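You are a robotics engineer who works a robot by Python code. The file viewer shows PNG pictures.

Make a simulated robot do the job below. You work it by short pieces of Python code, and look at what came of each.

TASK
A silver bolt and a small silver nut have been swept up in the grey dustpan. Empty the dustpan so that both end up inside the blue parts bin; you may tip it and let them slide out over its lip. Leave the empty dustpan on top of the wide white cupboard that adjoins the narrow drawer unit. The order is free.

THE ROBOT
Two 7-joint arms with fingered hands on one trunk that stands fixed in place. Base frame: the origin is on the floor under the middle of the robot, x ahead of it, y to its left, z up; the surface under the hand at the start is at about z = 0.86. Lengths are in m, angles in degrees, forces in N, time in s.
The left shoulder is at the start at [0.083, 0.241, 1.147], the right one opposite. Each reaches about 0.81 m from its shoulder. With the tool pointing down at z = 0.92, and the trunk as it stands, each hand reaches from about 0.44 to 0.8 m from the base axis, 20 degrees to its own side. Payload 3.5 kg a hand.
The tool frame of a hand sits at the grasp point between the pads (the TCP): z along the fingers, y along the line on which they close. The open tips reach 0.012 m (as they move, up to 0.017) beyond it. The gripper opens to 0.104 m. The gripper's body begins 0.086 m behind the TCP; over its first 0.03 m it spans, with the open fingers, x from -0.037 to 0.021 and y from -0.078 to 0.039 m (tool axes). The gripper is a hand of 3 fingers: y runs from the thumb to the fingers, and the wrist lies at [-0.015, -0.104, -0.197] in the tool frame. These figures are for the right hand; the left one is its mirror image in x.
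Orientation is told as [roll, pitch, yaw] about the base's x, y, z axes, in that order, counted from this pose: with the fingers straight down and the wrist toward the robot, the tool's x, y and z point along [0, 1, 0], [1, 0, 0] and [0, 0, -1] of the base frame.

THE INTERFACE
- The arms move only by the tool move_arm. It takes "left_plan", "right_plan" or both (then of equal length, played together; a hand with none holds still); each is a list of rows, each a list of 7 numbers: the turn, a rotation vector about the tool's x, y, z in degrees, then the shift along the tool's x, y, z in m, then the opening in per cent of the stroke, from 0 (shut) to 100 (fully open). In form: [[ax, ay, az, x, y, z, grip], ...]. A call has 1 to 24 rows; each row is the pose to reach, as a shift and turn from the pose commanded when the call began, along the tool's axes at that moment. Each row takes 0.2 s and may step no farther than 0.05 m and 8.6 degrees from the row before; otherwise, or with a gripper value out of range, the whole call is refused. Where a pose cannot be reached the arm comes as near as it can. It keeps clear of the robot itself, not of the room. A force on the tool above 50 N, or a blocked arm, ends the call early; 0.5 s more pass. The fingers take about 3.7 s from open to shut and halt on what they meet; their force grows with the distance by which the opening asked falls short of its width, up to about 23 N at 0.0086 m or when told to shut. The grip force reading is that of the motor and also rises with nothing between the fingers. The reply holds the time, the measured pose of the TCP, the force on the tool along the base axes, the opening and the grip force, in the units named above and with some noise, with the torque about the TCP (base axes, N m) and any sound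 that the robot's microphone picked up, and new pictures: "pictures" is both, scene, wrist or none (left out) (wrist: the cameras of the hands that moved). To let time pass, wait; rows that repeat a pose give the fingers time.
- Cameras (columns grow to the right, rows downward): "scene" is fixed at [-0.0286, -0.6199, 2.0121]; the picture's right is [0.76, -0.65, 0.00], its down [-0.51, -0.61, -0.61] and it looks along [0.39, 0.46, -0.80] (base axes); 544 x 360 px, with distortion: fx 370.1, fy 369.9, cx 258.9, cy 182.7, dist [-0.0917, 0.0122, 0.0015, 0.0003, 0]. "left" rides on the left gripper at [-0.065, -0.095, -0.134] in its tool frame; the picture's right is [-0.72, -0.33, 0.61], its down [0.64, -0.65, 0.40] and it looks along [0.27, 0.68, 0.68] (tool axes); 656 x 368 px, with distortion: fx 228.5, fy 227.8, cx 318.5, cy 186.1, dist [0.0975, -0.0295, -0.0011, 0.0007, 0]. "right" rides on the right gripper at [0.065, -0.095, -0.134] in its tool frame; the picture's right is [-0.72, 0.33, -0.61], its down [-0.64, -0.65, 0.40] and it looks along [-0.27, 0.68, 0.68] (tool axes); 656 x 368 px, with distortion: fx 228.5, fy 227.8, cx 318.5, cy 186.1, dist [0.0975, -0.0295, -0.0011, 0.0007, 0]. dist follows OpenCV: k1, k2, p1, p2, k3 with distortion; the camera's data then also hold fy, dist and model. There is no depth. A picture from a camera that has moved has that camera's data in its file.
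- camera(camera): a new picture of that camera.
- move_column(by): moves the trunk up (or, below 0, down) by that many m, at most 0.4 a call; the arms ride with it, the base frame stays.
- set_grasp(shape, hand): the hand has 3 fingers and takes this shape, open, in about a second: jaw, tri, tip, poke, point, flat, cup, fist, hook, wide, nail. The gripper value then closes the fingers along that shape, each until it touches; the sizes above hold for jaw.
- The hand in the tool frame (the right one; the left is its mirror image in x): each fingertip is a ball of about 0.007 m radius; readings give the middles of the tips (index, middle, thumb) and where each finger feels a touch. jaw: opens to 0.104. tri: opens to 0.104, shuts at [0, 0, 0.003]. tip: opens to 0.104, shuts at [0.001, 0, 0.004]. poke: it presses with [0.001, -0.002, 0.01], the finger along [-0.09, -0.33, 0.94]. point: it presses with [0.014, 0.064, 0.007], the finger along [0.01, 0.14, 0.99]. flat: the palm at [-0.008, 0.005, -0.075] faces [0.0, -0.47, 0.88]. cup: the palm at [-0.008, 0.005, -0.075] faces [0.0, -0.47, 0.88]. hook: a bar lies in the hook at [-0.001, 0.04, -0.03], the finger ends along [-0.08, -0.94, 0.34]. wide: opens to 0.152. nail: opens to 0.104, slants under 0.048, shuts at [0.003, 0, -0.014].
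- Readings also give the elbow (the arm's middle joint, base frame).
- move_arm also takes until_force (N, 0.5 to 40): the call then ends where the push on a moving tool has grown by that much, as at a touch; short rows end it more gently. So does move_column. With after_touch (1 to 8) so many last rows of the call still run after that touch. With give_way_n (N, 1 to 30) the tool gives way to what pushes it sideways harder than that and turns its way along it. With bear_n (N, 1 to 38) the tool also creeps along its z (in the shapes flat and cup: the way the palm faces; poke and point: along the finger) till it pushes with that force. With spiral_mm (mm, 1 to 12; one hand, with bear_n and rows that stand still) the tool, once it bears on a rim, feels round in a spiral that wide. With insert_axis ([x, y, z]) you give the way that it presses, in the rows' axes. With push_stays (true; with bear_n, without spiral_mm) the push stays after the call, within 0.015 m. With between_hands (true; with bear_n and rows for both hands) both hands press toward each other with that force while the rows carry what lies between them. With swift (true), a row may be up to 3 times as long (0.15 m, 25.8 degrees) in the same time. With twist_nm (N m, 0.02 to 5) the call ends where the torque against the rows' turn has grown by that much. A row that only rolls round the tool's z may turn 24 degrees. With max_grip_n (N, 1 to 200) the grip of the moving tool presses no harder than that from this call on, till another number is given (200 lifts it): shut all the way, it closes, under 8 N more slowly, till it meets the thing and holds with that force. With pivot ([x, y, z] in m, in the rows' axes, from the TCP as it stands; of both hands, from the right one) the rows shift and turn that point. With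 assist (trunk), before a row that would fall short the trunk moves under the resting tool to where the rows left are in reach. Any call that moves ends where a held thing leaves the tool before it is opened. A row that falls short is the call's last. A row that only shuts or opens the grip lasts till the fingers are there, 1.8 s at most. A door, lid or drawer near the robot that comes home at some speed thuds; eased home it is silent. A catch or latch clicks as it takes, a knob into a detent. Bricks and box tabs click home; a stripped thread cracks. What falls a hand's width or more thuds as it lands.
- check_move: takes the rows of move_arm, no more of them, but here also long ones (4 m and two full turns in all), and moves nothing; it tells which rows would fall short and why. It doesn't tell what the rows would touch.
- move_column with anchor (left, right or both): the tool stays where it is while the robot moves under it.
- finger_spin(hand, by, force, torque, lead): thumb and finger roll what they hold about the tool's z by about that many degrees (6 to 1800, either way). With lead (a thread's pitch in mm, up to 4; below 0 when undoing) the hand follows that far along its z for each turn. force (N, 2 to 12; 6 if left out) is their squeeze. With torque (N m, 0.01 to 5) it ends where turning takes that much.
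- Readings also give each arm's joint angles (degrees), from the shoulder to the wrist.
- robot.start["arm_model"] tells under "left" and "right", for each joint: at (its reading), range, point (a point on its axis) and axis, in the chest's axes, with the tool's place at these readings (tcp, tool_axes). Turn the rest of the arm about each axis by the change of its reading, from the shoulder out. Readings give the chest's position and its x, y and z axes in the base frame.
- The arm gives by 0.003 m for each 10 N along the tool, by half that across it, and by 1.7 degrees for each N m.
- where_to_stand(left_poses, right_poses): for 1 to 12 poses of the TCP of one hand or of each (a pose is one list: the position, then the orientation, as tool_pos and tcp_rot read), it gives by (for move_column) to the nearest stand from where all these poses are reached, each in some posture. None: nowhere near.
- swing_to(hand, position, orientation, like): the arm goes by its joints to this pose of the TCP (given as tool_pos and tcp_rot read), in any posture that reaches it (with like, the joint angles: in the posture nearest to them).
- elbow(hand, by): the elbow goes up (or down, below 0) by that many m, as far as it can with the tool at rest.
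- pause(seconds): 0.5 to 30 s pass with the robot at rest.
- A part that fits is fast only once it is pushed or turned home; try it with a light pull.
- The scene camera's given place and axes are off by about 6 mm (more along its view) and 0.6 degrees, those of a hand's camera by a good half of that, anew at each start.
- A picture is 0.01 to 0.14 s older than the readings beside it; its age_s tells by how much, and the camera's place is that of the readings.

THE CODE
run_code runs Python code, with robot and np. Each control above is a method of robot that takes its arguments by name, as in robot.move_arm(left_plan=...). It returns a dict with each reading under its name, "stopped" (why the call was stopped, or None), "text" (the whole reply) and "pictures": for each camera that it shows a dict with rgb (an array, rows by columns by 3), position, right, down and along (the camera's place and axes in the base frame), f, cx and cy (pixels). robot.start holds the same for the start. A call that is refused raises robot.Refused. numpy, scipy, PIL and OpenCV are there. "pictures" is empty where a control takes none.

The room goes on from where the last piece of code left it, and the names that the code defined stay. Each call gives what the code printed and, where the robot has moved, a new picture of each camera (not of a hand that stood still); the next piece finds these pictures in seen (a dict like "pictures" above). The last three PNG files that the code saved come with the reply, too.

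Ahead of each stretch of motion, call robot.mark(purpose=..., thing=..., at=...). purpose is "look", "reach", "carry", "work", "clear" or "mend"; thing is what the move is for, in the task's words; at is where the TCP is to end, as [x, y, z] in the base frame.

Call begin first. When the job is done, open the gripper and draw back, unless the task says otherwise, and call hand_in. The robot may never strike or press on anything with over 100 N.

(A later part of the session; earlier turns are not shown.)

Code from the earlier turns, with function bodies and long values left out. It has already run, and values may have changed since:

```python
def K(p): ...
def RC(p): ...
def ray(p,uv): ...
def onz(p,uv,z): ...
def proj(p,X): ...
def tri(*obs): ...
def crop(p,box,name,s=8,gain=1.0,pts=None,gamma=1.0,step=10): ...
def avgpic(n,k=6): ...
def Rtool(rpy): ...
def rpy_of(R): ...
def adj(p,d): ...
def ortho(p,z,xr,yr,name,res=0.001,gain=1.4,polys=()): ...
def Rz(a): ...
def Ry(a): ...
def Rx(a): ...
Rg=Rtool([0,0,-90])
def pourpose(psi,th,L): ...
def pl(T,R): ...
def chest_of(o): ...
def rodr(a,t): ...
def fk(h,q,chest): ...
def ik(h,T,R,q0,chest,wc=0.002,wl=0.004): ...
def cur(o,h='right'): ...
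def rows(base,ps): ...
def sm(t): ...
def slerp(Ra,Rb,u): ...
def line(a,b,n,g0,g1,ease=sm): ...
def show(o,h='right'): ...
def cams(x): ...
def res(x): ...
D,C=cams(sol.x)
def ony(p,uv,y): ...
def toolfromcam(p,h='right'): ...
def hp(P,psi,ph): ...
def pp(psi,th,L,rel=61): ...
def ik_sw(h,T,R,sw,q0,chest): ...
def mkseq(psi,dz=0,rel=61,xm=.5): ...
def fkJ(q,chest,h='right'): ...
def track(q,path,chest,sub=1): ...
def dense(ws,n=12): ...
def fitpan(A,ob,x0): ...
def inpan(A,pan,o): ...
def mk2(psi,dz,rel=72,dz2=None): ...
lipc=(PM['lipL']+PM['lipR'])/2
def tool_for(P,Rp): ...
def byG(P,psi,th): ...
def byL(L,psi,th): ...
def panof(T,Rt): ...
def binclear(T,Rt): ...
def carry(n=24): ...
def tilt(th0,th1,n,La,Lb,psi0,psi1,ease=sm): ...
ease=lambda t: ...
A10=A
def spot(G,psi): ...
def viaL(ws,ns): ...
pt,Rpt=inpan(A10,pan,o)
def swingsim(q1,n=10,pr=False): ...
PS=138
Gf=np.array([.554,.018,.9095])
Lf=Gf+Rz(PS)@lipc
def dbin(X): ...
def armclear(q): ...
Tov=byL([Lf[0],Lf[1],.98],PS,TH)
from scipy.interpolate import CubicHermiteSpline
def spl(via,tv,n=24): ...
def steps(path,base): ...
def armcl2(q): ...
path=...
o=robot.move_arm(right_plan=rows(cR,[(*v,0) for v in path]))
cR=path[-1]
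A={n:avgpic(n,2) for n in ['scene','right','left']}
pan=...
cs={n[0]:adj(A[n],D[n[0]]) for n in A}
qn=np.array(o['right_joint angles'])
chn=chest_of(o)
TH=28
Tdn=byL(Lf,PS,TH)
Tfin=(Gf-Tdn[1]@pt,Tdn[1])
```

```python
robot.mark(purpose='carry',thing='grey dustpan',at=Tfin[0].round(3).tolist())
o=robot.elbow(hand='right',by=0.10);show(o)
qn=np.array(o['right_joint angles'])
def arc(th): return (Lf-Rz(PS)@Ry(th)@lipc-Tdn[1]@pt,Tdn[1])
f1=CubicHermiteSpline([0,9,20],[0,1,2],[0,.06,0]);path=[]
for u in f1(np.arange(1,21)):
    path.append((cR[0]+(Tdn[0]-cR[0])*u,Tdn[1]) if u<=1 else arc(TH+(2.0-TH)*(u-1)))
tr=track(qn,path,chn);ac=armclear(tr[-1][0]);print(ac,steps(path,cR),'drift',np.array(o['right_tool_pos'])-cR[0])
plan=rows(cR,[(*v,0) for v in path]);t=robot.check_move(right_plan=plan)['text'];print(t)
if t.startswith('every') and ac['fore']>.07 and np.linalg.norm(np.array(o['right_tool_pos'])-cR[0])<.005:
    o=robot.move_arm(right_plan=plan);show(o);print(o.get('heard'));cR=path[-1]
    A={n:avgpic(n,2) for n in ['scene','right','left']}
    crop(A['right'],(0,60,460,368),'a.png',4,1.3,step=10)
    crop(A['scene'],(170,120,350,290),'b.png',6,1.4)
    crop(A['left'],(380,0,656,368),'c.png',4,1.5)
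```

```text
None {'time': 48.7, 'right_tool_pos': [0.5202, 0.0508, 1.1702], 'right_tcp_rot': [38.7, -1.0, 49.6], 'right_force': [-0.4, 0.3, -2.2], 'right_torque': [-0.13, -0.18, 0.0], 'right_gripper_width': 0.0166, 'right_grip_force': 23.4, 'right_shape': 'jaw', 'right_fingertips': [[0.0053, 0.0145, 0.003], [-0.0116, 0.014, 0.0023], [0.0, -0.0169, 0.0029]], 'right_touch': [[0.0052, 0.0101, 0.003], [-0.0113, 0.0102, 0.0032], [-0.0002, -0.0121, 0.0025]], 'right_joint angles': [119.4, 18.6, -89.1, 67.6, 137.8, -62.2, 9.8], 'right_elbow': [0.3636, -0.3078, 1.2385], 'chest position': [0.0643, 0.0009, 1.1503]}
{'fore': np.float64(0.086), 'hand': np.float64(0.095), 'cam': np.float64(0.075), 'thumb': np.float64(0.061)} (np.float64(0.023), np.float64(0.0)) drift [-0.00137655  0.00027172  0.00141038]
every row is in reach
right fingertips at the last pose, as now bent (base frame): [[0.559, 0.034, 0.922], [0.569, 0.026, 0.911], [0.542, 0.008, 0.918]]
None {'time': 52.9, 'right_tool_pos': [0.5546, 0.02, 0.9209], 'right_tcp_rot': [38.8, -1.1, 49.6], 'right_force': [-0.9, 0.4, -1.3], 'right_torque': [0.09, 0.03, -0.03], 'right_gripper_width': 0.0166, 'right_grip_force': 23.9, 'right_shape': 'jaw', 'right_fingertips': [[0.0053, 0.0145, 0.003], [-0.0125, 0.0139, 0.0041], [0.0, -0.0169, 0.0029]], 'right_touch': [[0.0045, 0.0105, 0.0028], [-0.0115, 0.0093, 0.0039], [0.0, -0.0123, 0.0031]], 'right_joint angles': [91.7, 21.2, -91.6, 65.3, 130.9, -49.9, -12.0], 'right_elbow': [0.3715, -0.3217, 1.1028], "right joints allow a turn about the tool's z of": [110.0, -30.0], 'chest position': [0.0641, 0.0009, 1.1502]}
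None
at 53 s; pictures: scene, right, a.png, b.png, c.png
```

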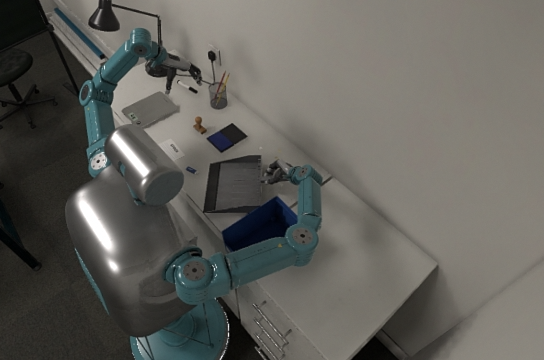

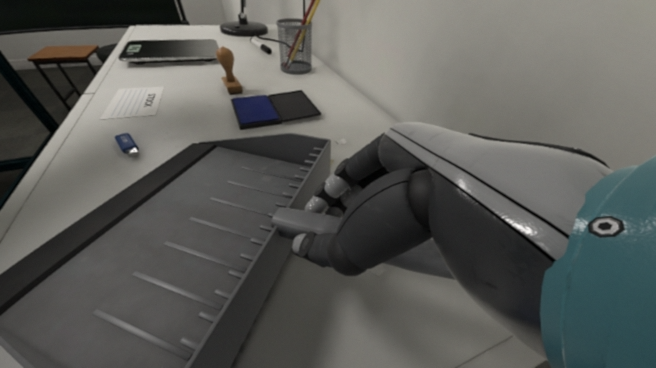

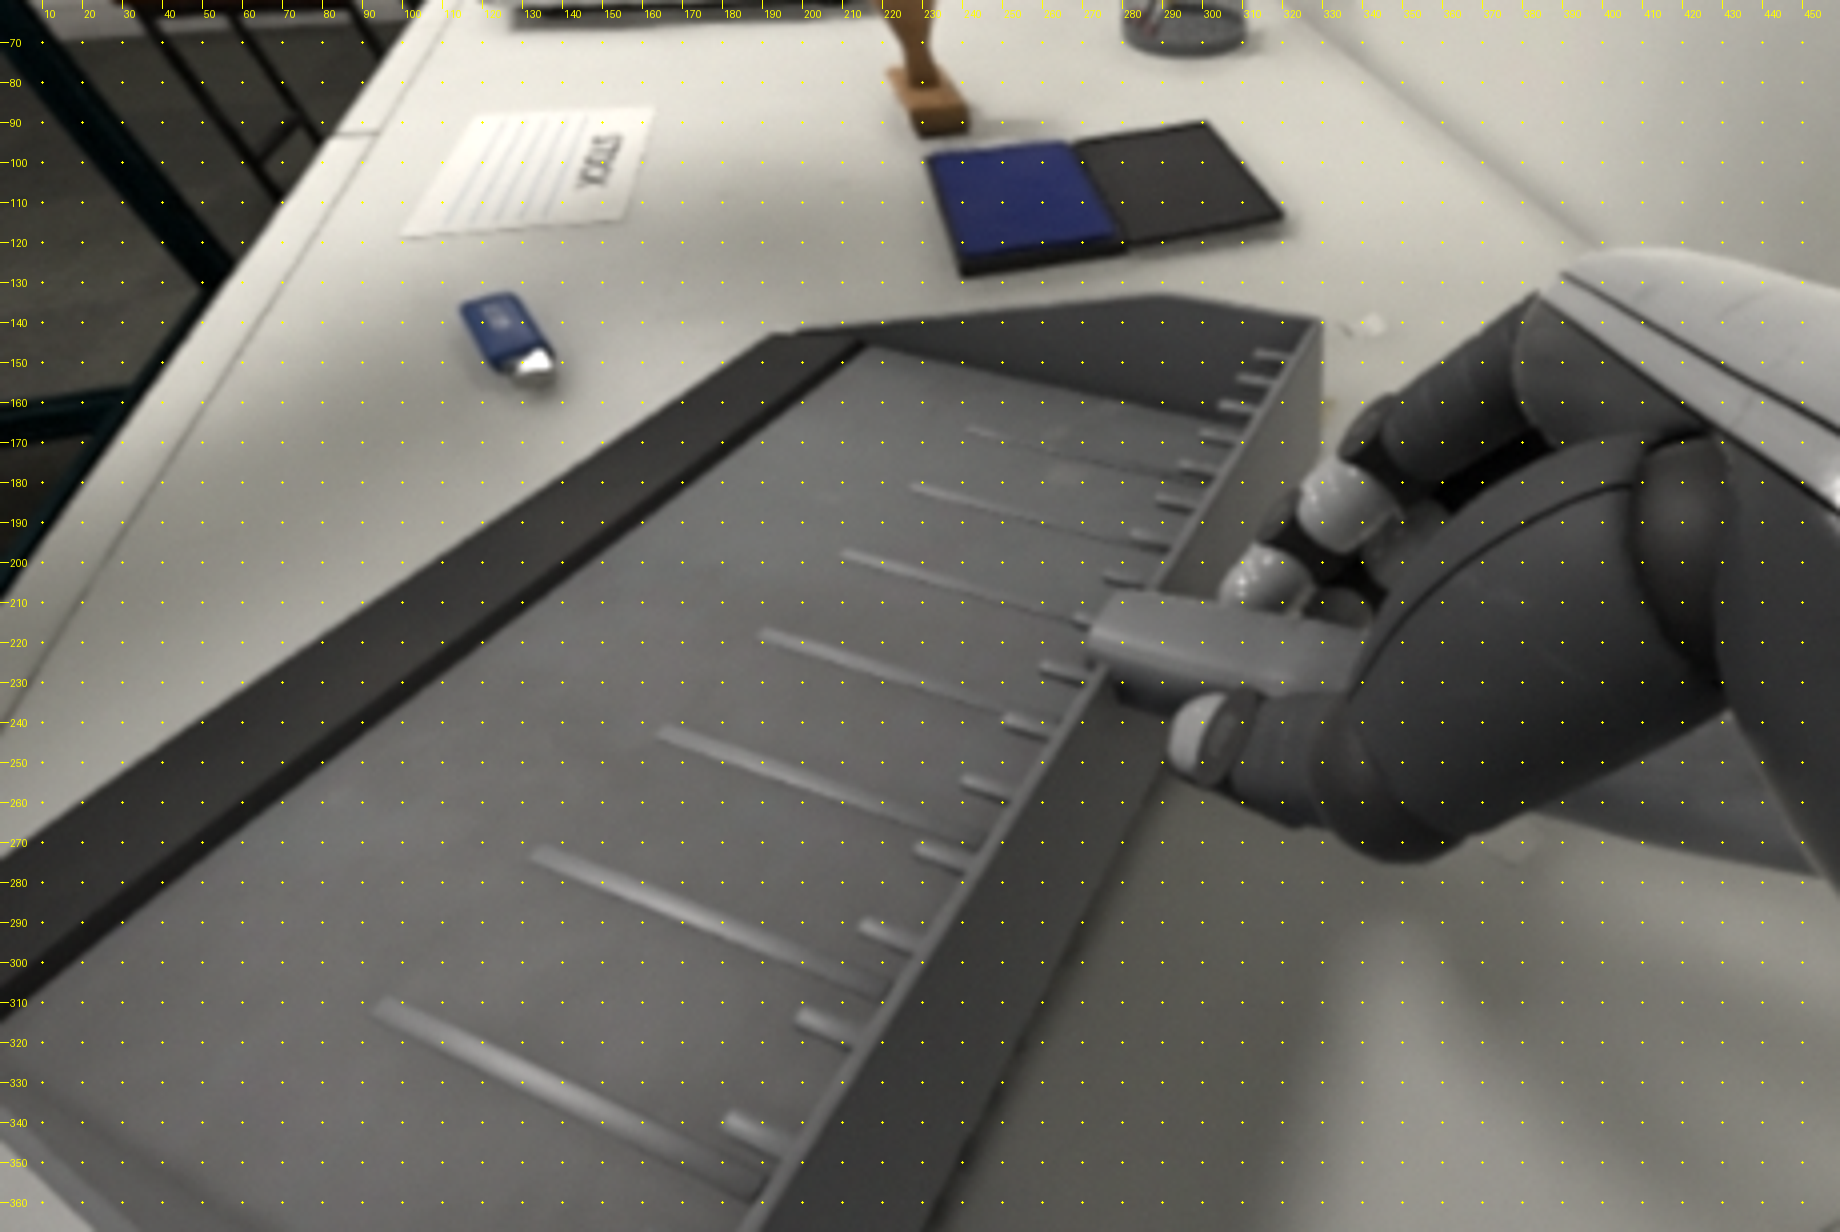

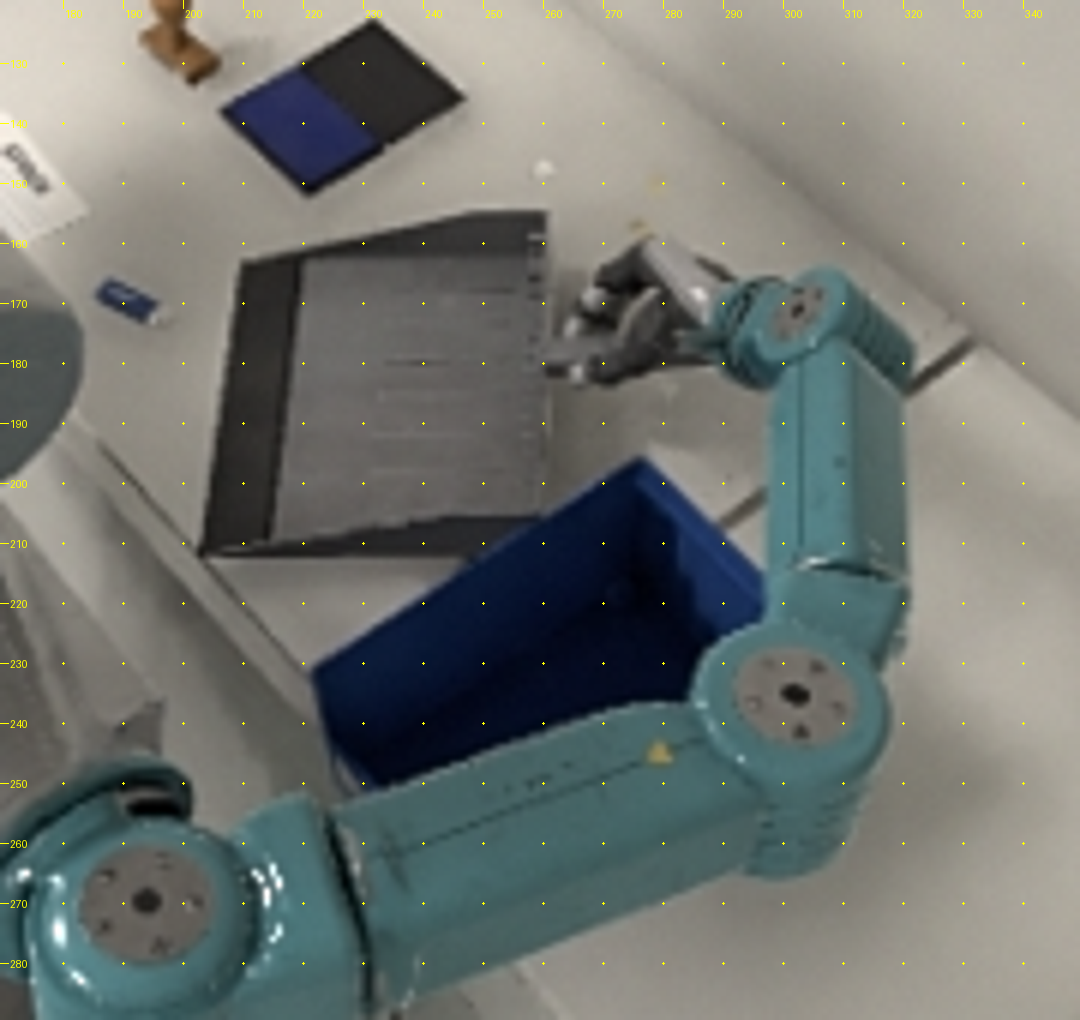

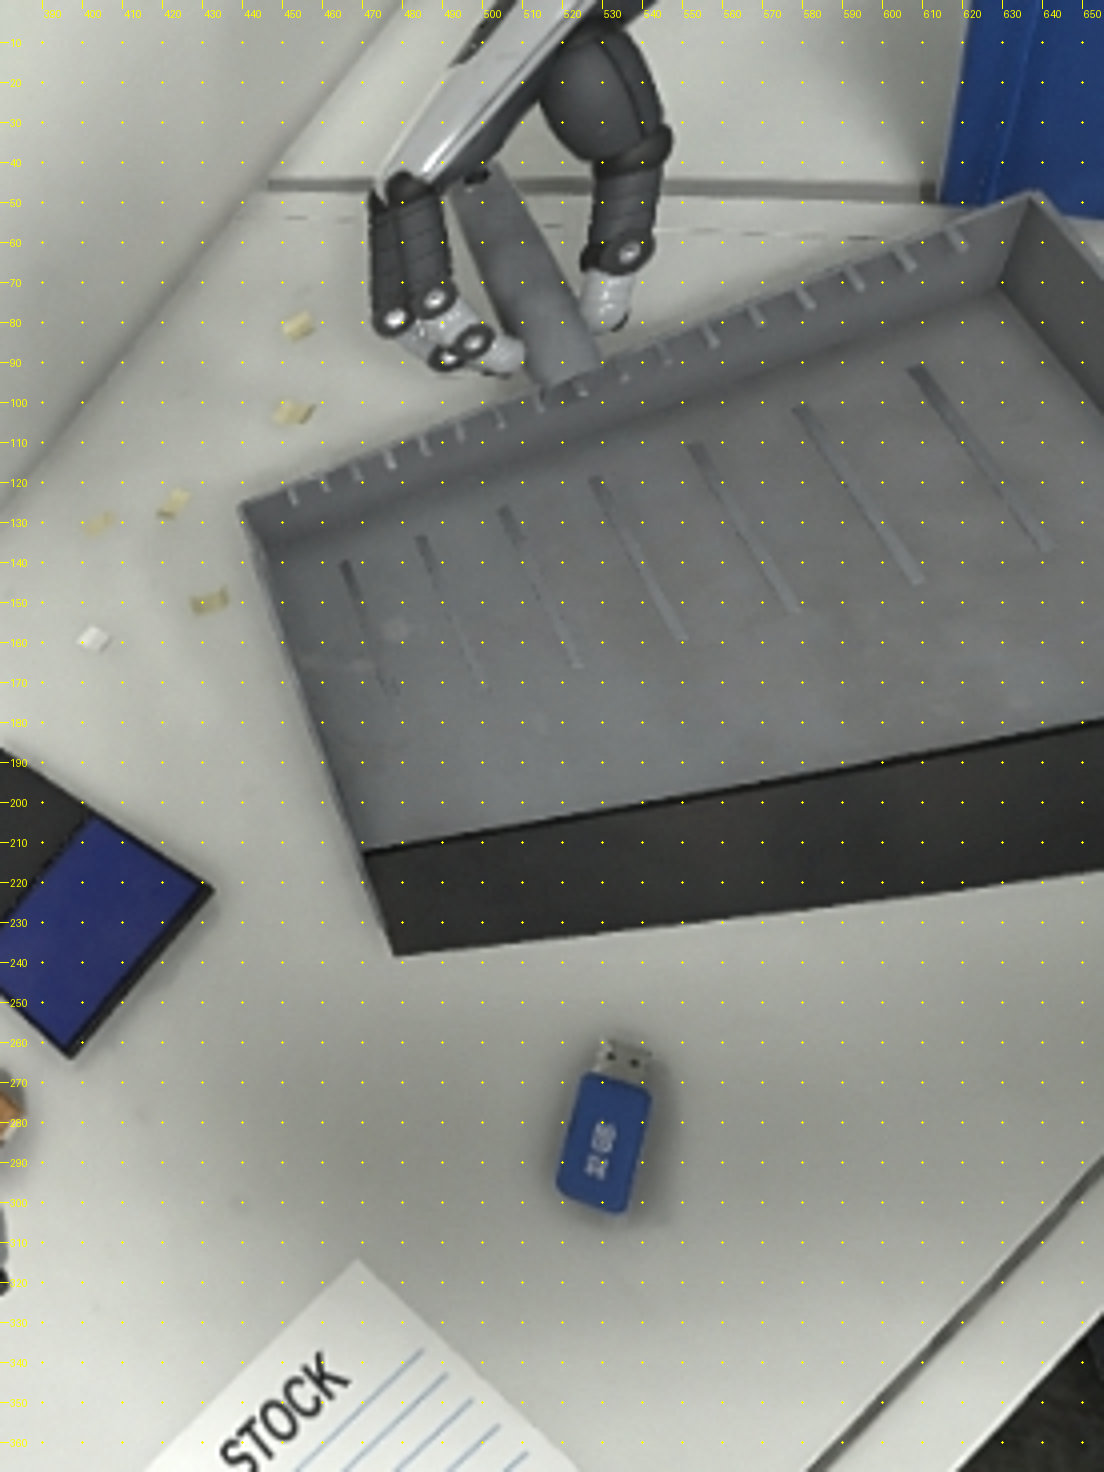

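```python
dn=[(cR[0]+np.array([.0004,-.0004,-.005])*i,cR[1],0) for i in range(1,5)]
o=robot.move_arm(right_plan=rows(cR,dn),until_force=3);show(o)
cR=cur(o)
if o['right_force'][2]>-0.8 or o['stopped']:
    Tup=(cR[0]+[0,0,.06],cR[1]);Tend=(np.array([.52,-.08,1.15]),Rz(115)@Ry(-22)@Rg)
    n=12;path=[(*cR,42)]
    for i in range(1,n+1):
        u=sm(i/n);path.append(((1-u)**2*cR[0]+2*u*(1-u)*(cR[0]+[0,0,.15])+u*u*Tend[0],slerp(cR[1],Tend[1],u*u),42+58*min(1,max(0,(i-2)/10))))
    plan=rows(cR,path);t=robot.check_move(right_plan=plan)['text'];print(t,steps([p[:2] for p in path],cR))
    print([armclear(x[0]) for x in track(o['right_joint angles'],[p[:2] for p in path],chn)[::4]])
    if t.startswith('every'):
        robot.mark(purpose='clear',thing='grey dustpan',at=Tend[0].tolist())
        o=robot.move_arm(right_plan=plan);print(o['text']);cR=Tend
        A={n:avgpic(n,4) for n in ['scene','right','left']}
        crop(A['right'],(0,0,656,368),'a.png',3,1.3,step=20,gamma=.8)
        crop(A['scene'],(170,120,350,290),'b.png',6,1.4,gamma=.75)
        crop(A['left'],(380,0,656,368),'c.png',4,1.5)
```

```text
stopped in row 4 (right hand): the force on the tool changed by as much as was asked; the commanded pose now lies on the row's line, as far along as the tool got {'time': 54.4, 'right_tool_pos': [0.5551, 0.0198, 0.9068], 'right_tcp_rot': [38.9, -1.0, 49.6], 'right_force': [-0.2, 0.2, 0.3], 'right_torque': [0.04, 0.07, -0.04], 'right_gripper_width': 0.0166, 'right_grip_force': 22.8, 'right_shape': 'jaw', 'right_fingertips': [[0.0053, 0.0145, 0.003], [-0.0125, 0.0139, 0.0041], [0.0, -0.0169, 0.0029]], 'right_touch': [[0.0053, 0.01, 0.0034], [-0.0113, 0.0104, 0.0043], [-0.0002, -0.013, 0.0032]], 'right_joint angles': [91.2, 20.8, -93.0, 64.3, 132.3, -49.1, -14.0], 'right_elbow':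 [0.3742, -0.3197, 1.0969], "right joints allow a turn about the tool's z of": [110.0, -30.0], 'chest position': [0.0649, 0.0006, 1.1485]}
every row is in reach
right fingertips at the last pose, as now bent (base frame): [[0.53, -0.069, 1.149], [0.537, -0.083, 1.141], [0.504, -0.087, 1.147]] (np.float64(0.033), np.float64(4.9))
[{'fore': np.float64(0.076), 'hand': np.float64(0.093), 'cam': np.float64(0.064), 'thumb': np.float64(0.06)}, {'fore': np.float64(0.141), 'hand': np.float64(0.111), 'cam': np.float64(0.135), 'thumb': np.float64(0.064)}, {'fore': np.float64(0.263), 'hand': np.float64(0.201), 'cam': np.float64(0.256), 'thumb': np.float64(0.16)}, {'fore': np.float64(0.323), 'hand': np.float64(0.256), 'cam': np.float64(0.308), 'thumb': np.float64(0.215)}]
time: 58.5
left_tool_pos: [0.4498, 0.3626, 1.2014]
left_tcp_rot: [-0.1, -0.1, -15.3]
left_force: [-0.3, -0.3, 0.0]
left_torque: [0.02, -0.02, 0.01]
left_gripper_width: 0.1034
left_grip_force: 0.1
left_shape: jaw
left_fingertips: [[-0.0062, 0.0578, 0.0031], [0.0111, 0.0591, 0.004], [-0.0007, -0.0591, 0.002]]
left_joint angles: [124.9, 71.8, -67.1, 103.6, 97.2, -97.7, 20.1]
left_elbow: [0.1852, 0.515, 1.202]
right_tool_pos: [0.5207, -0.0807, 1.1487]
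right_tcp_rot: [22.3, -0.2, 25.0]
right_force: [0.0, 0.4, -0.5]
right_torque: [-0.01, 0.01, 0.02]
right_gripper_width: 0.099
right_grip_force: 0.0
right_shape: jaw
right_fingertips: [[0.0062, 0.0597, 0.0031], [-0.0114, 0.0579, 0.0053], [0.0002, -0.0594, 0.0019]]
right_joint angles: [136.7, 41.3, -104.8, 98.7, 114.8, -53.5, 38.8]
right_elbow: [0.2872, -0.418, 1.2847]
right joints allow a turn about the tool's z of: [120.0, -110.0]
trunk travel left (down, up): [-0.242, 0.513]
chest position: [0.0644, -0.0008, 1.1472]
chest axes: [[0.9839, 0.0, -0.1785], [0.0, 1.0, 0.0], [0.1785, 0.0, 0.9839]]
at 59 s; pictures: scene, right, a.png, b.png, c.png
```

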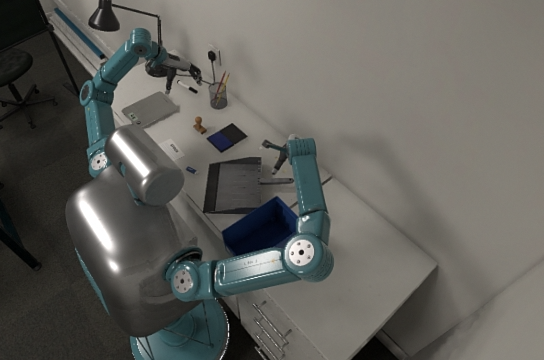

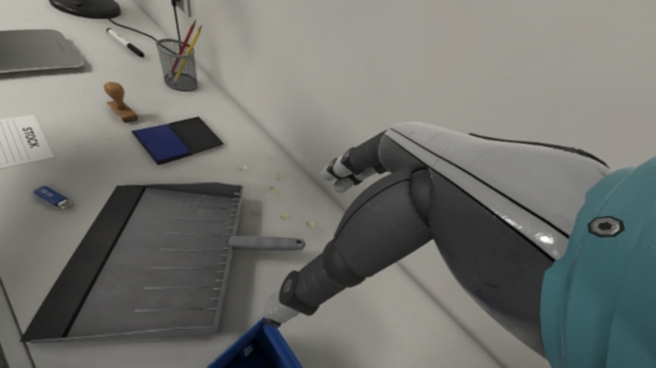

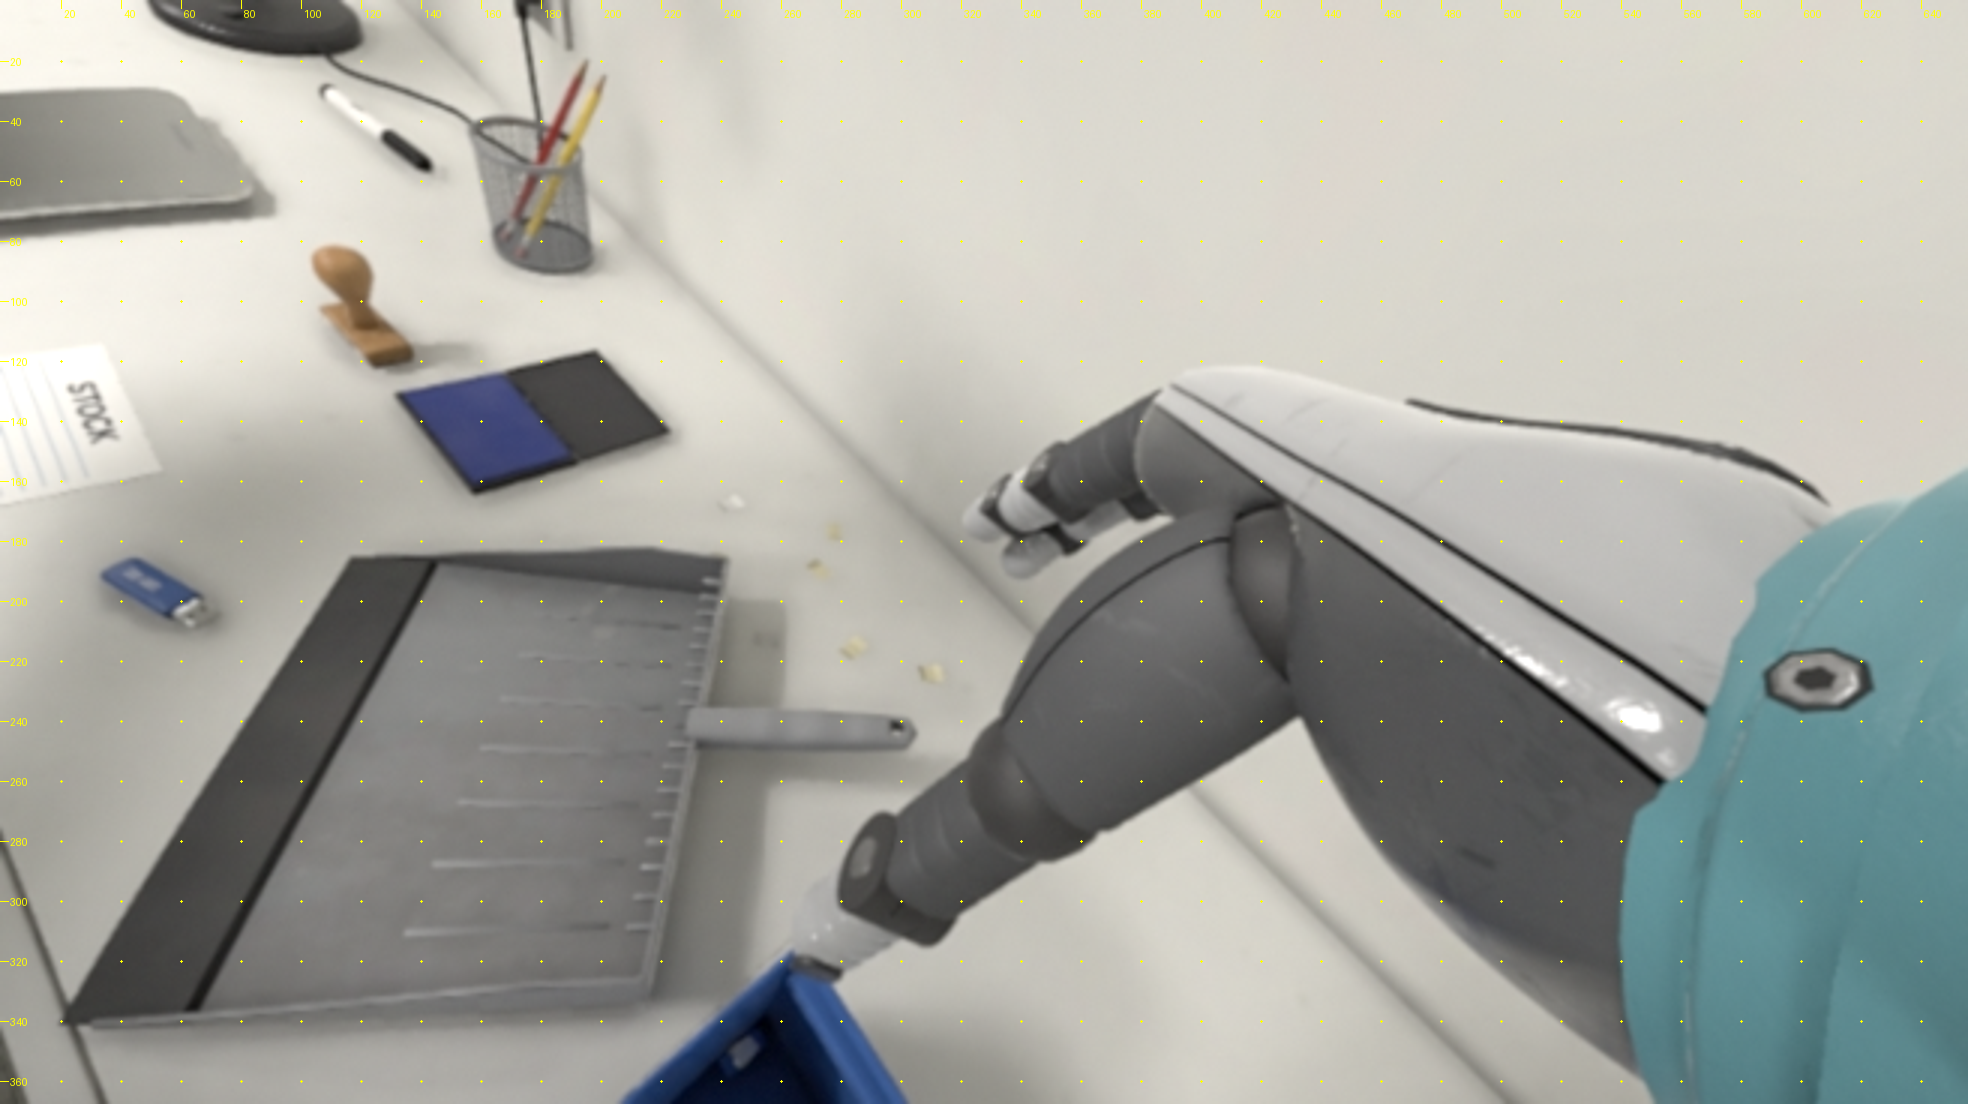

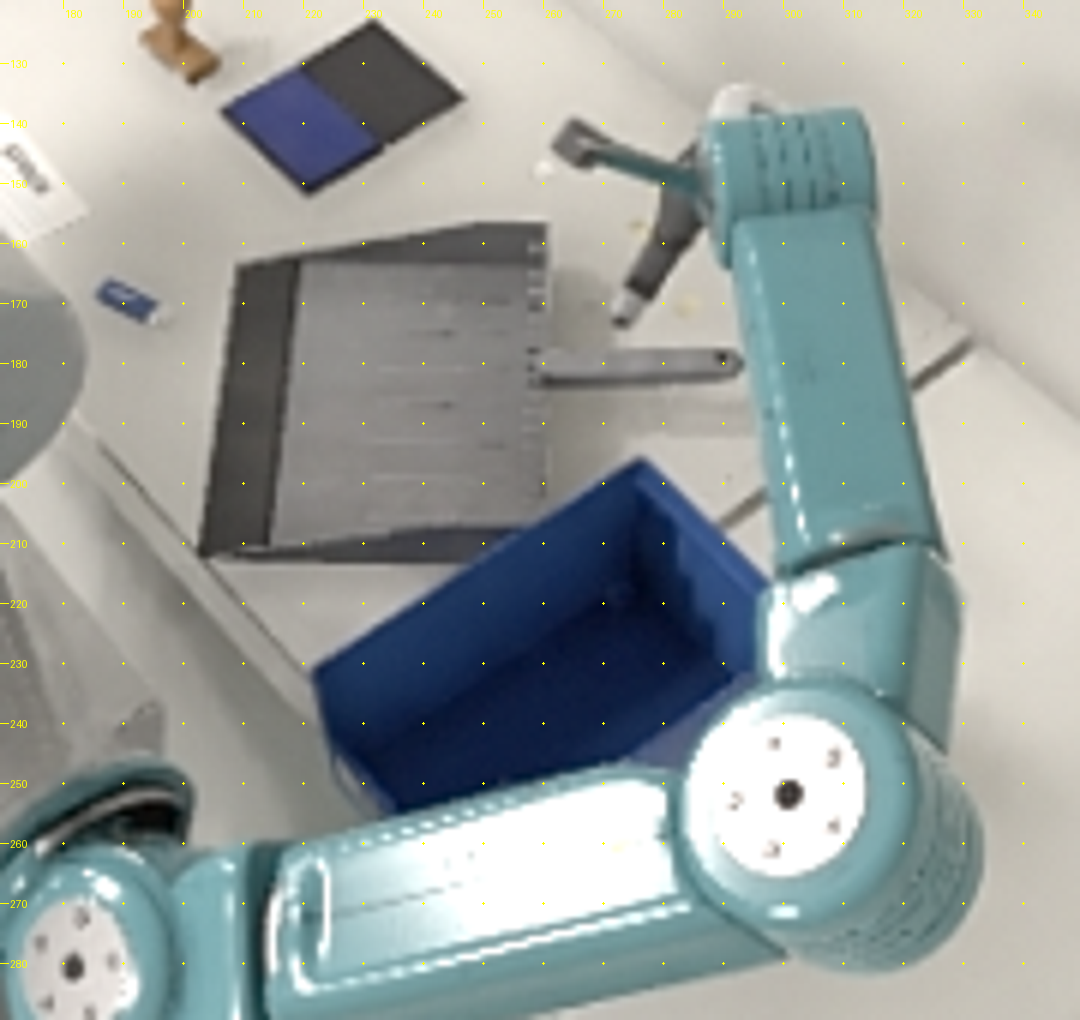

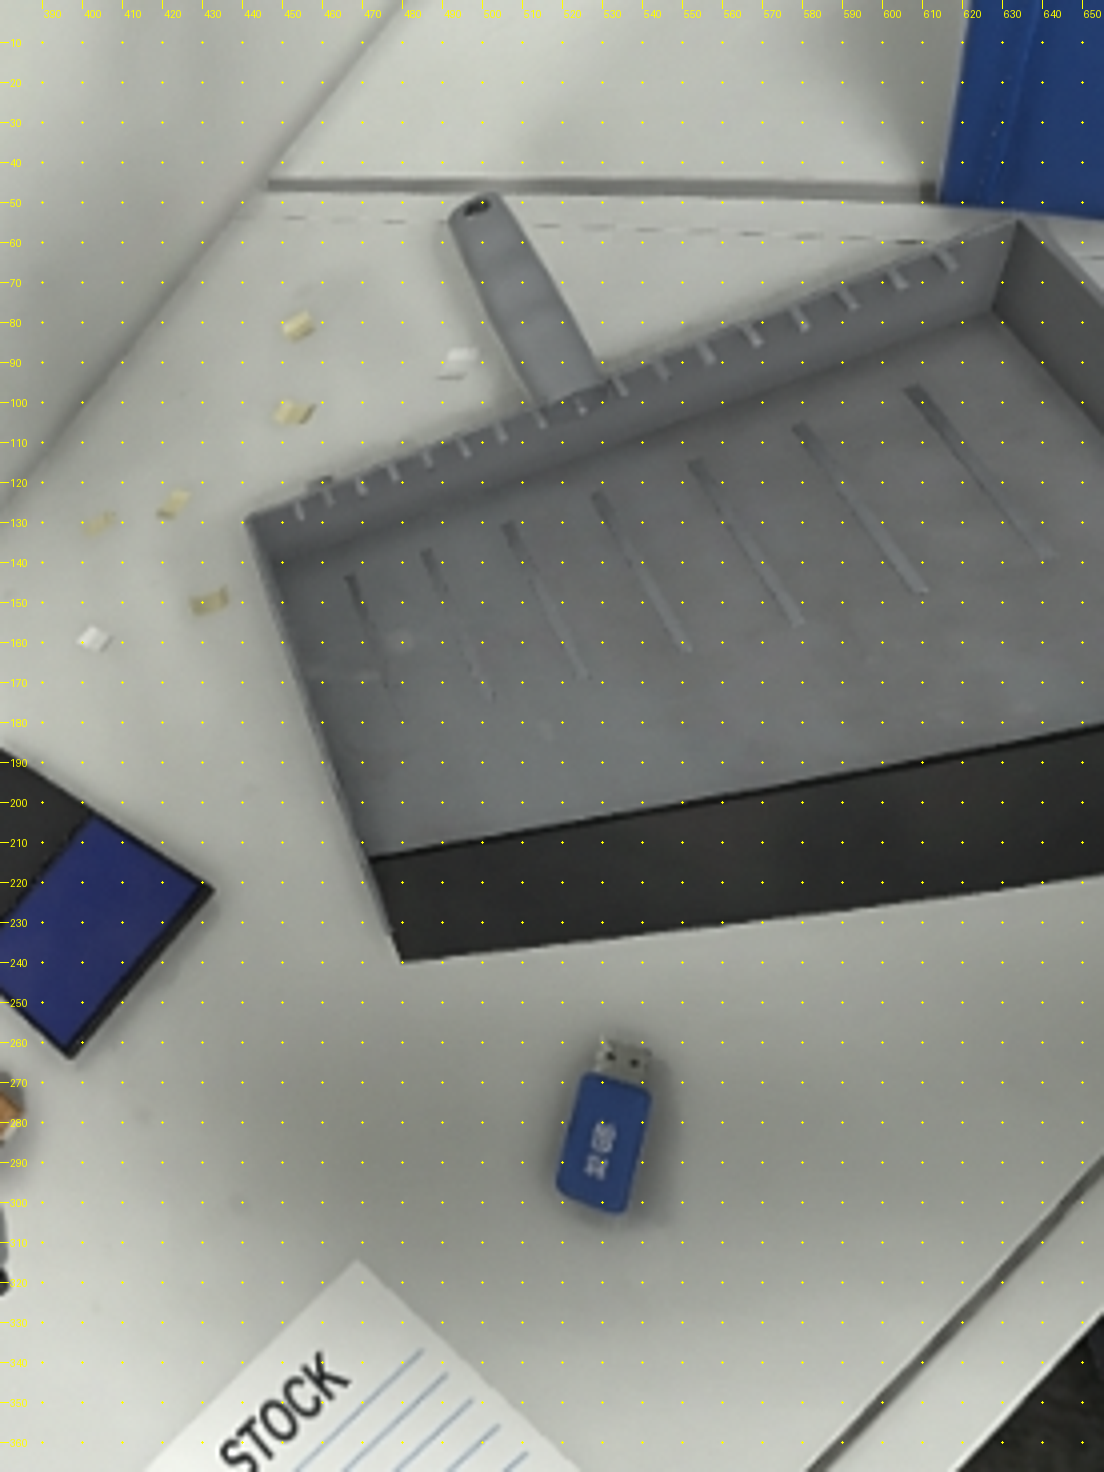

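```python
B={n:avgpic(n,10) for n in ['right','scene']}
crop(B['right'],(205,305,305,368),'a.png',13,1.8,gamma=.65,step=5)
crop(A10['right'],(150,165,225,245),'b.png',12,2.0,gamma=.65,step=5)
crop(A10['left'],(450,190,540,270),'c.png',12,2.0,gamma=.65,step=5)
cr=adj(B['right'],D['r']);c10={n[0]:adj(A10[n],D[n[0]]) for n in A10}
print(tri((cr,(247,350)),(c10['r'],(179,214.5)),(c10['s'],(272.8,218)),(c10['l'],(494,238))))
```

```text
(array([ 0.4751, -0.1054,  0.8752]), [[0.9, 2.7], [-0.3, 0.1], [-0.0, -0.1], [-2.6, 0.4]])
at 59 s; pictures: a.png, b.png, c.png
```

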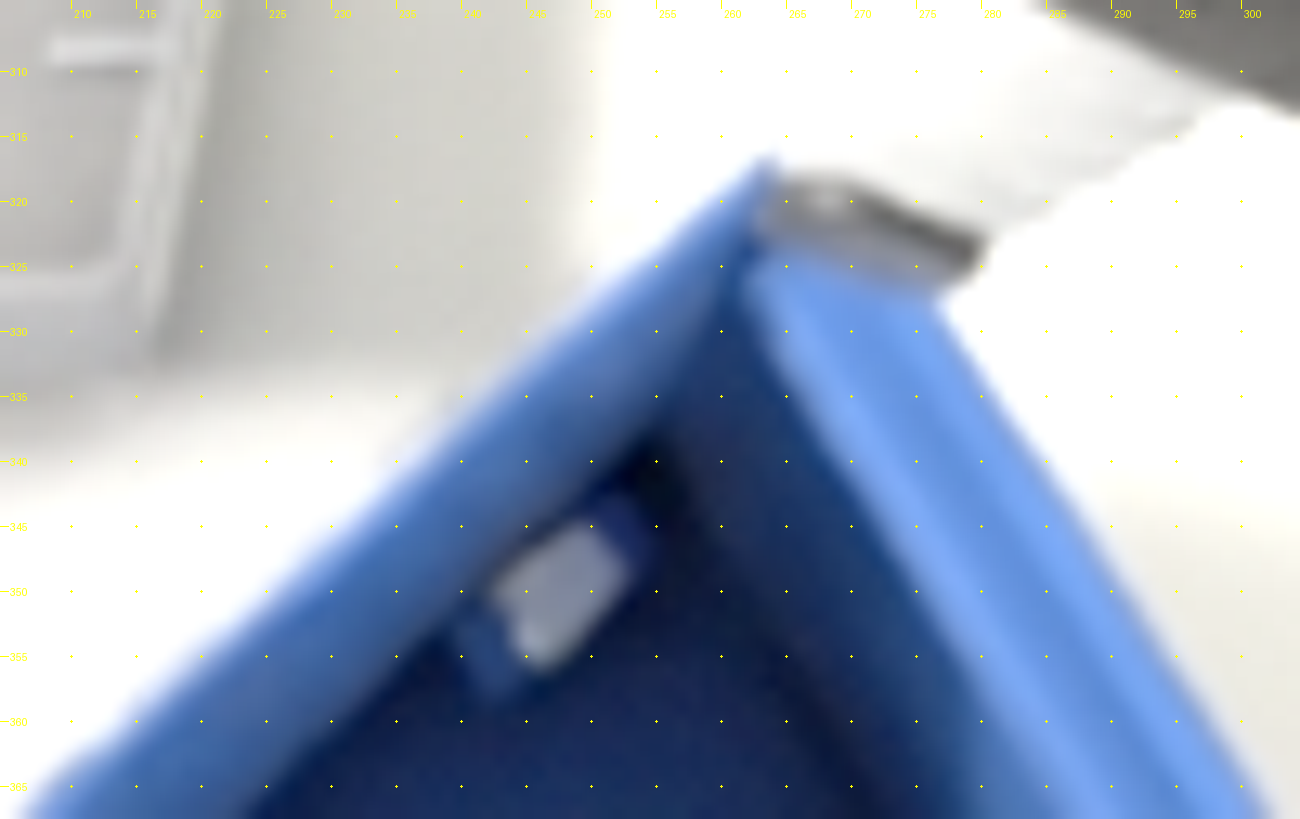

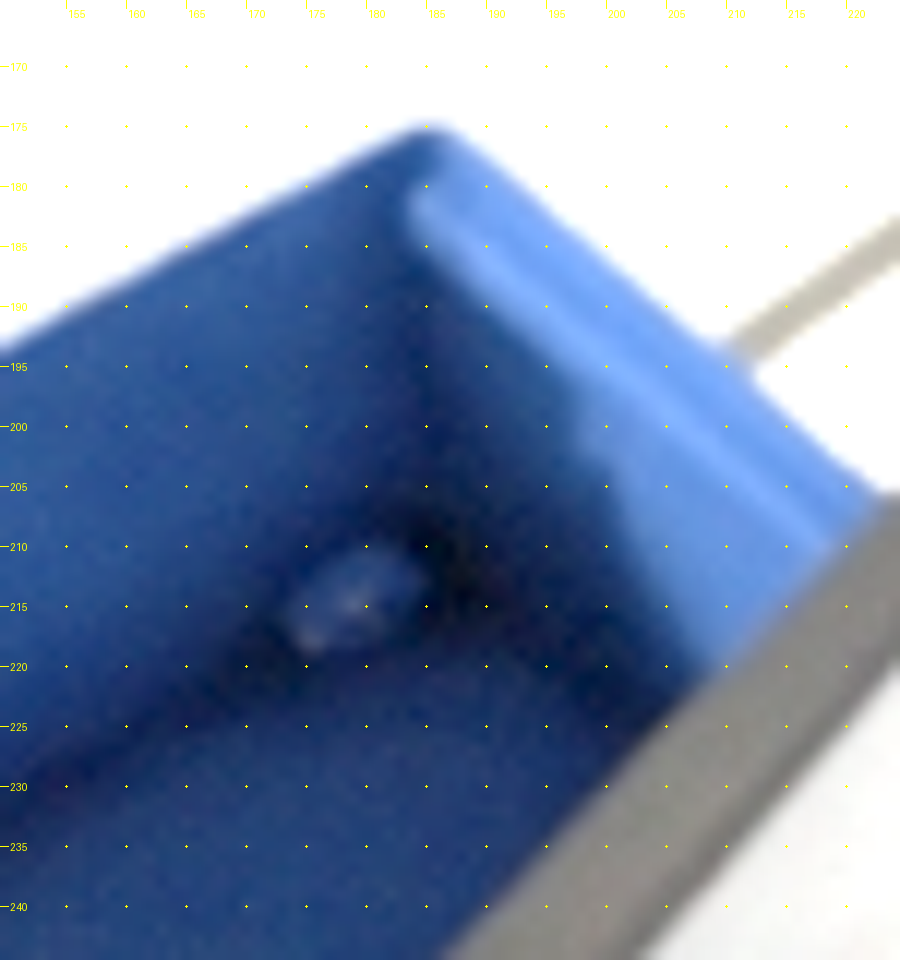

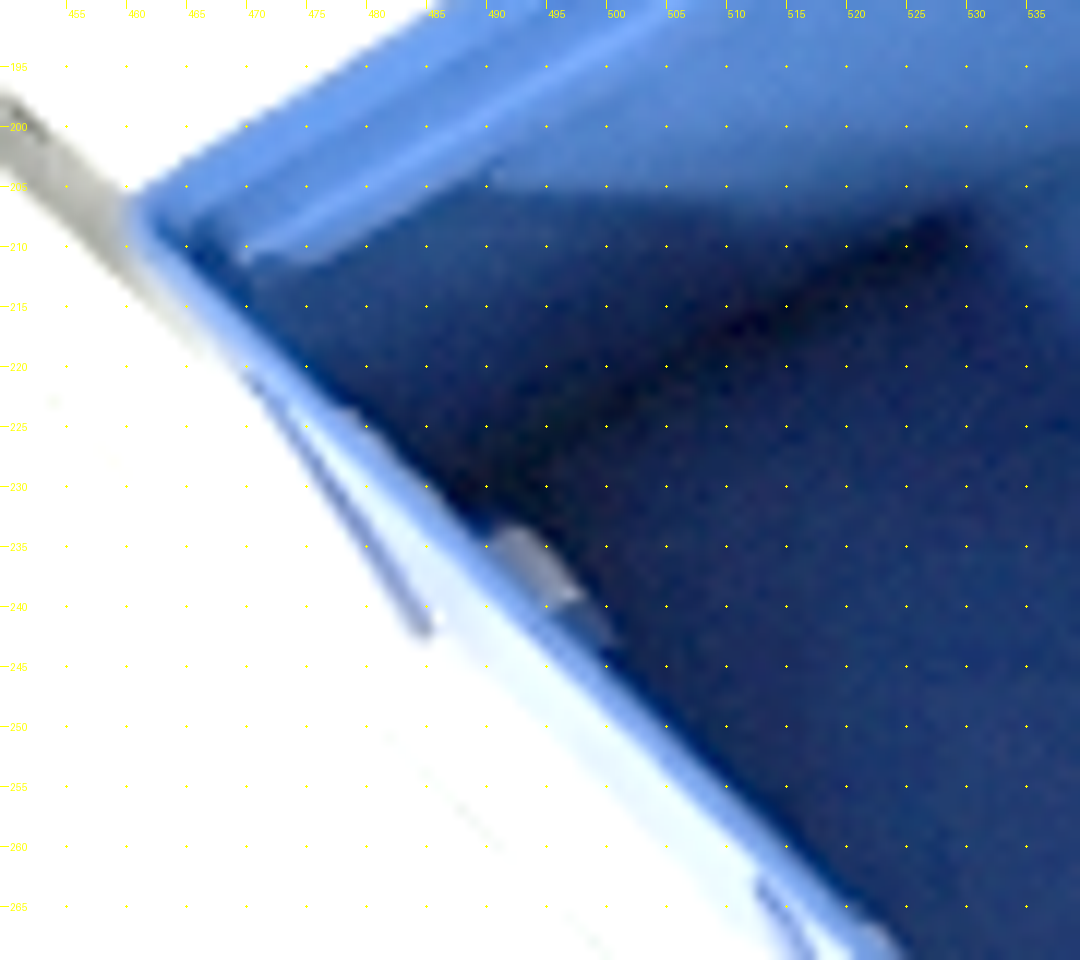

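Request:
hand_in()

```text
Handed in.
```

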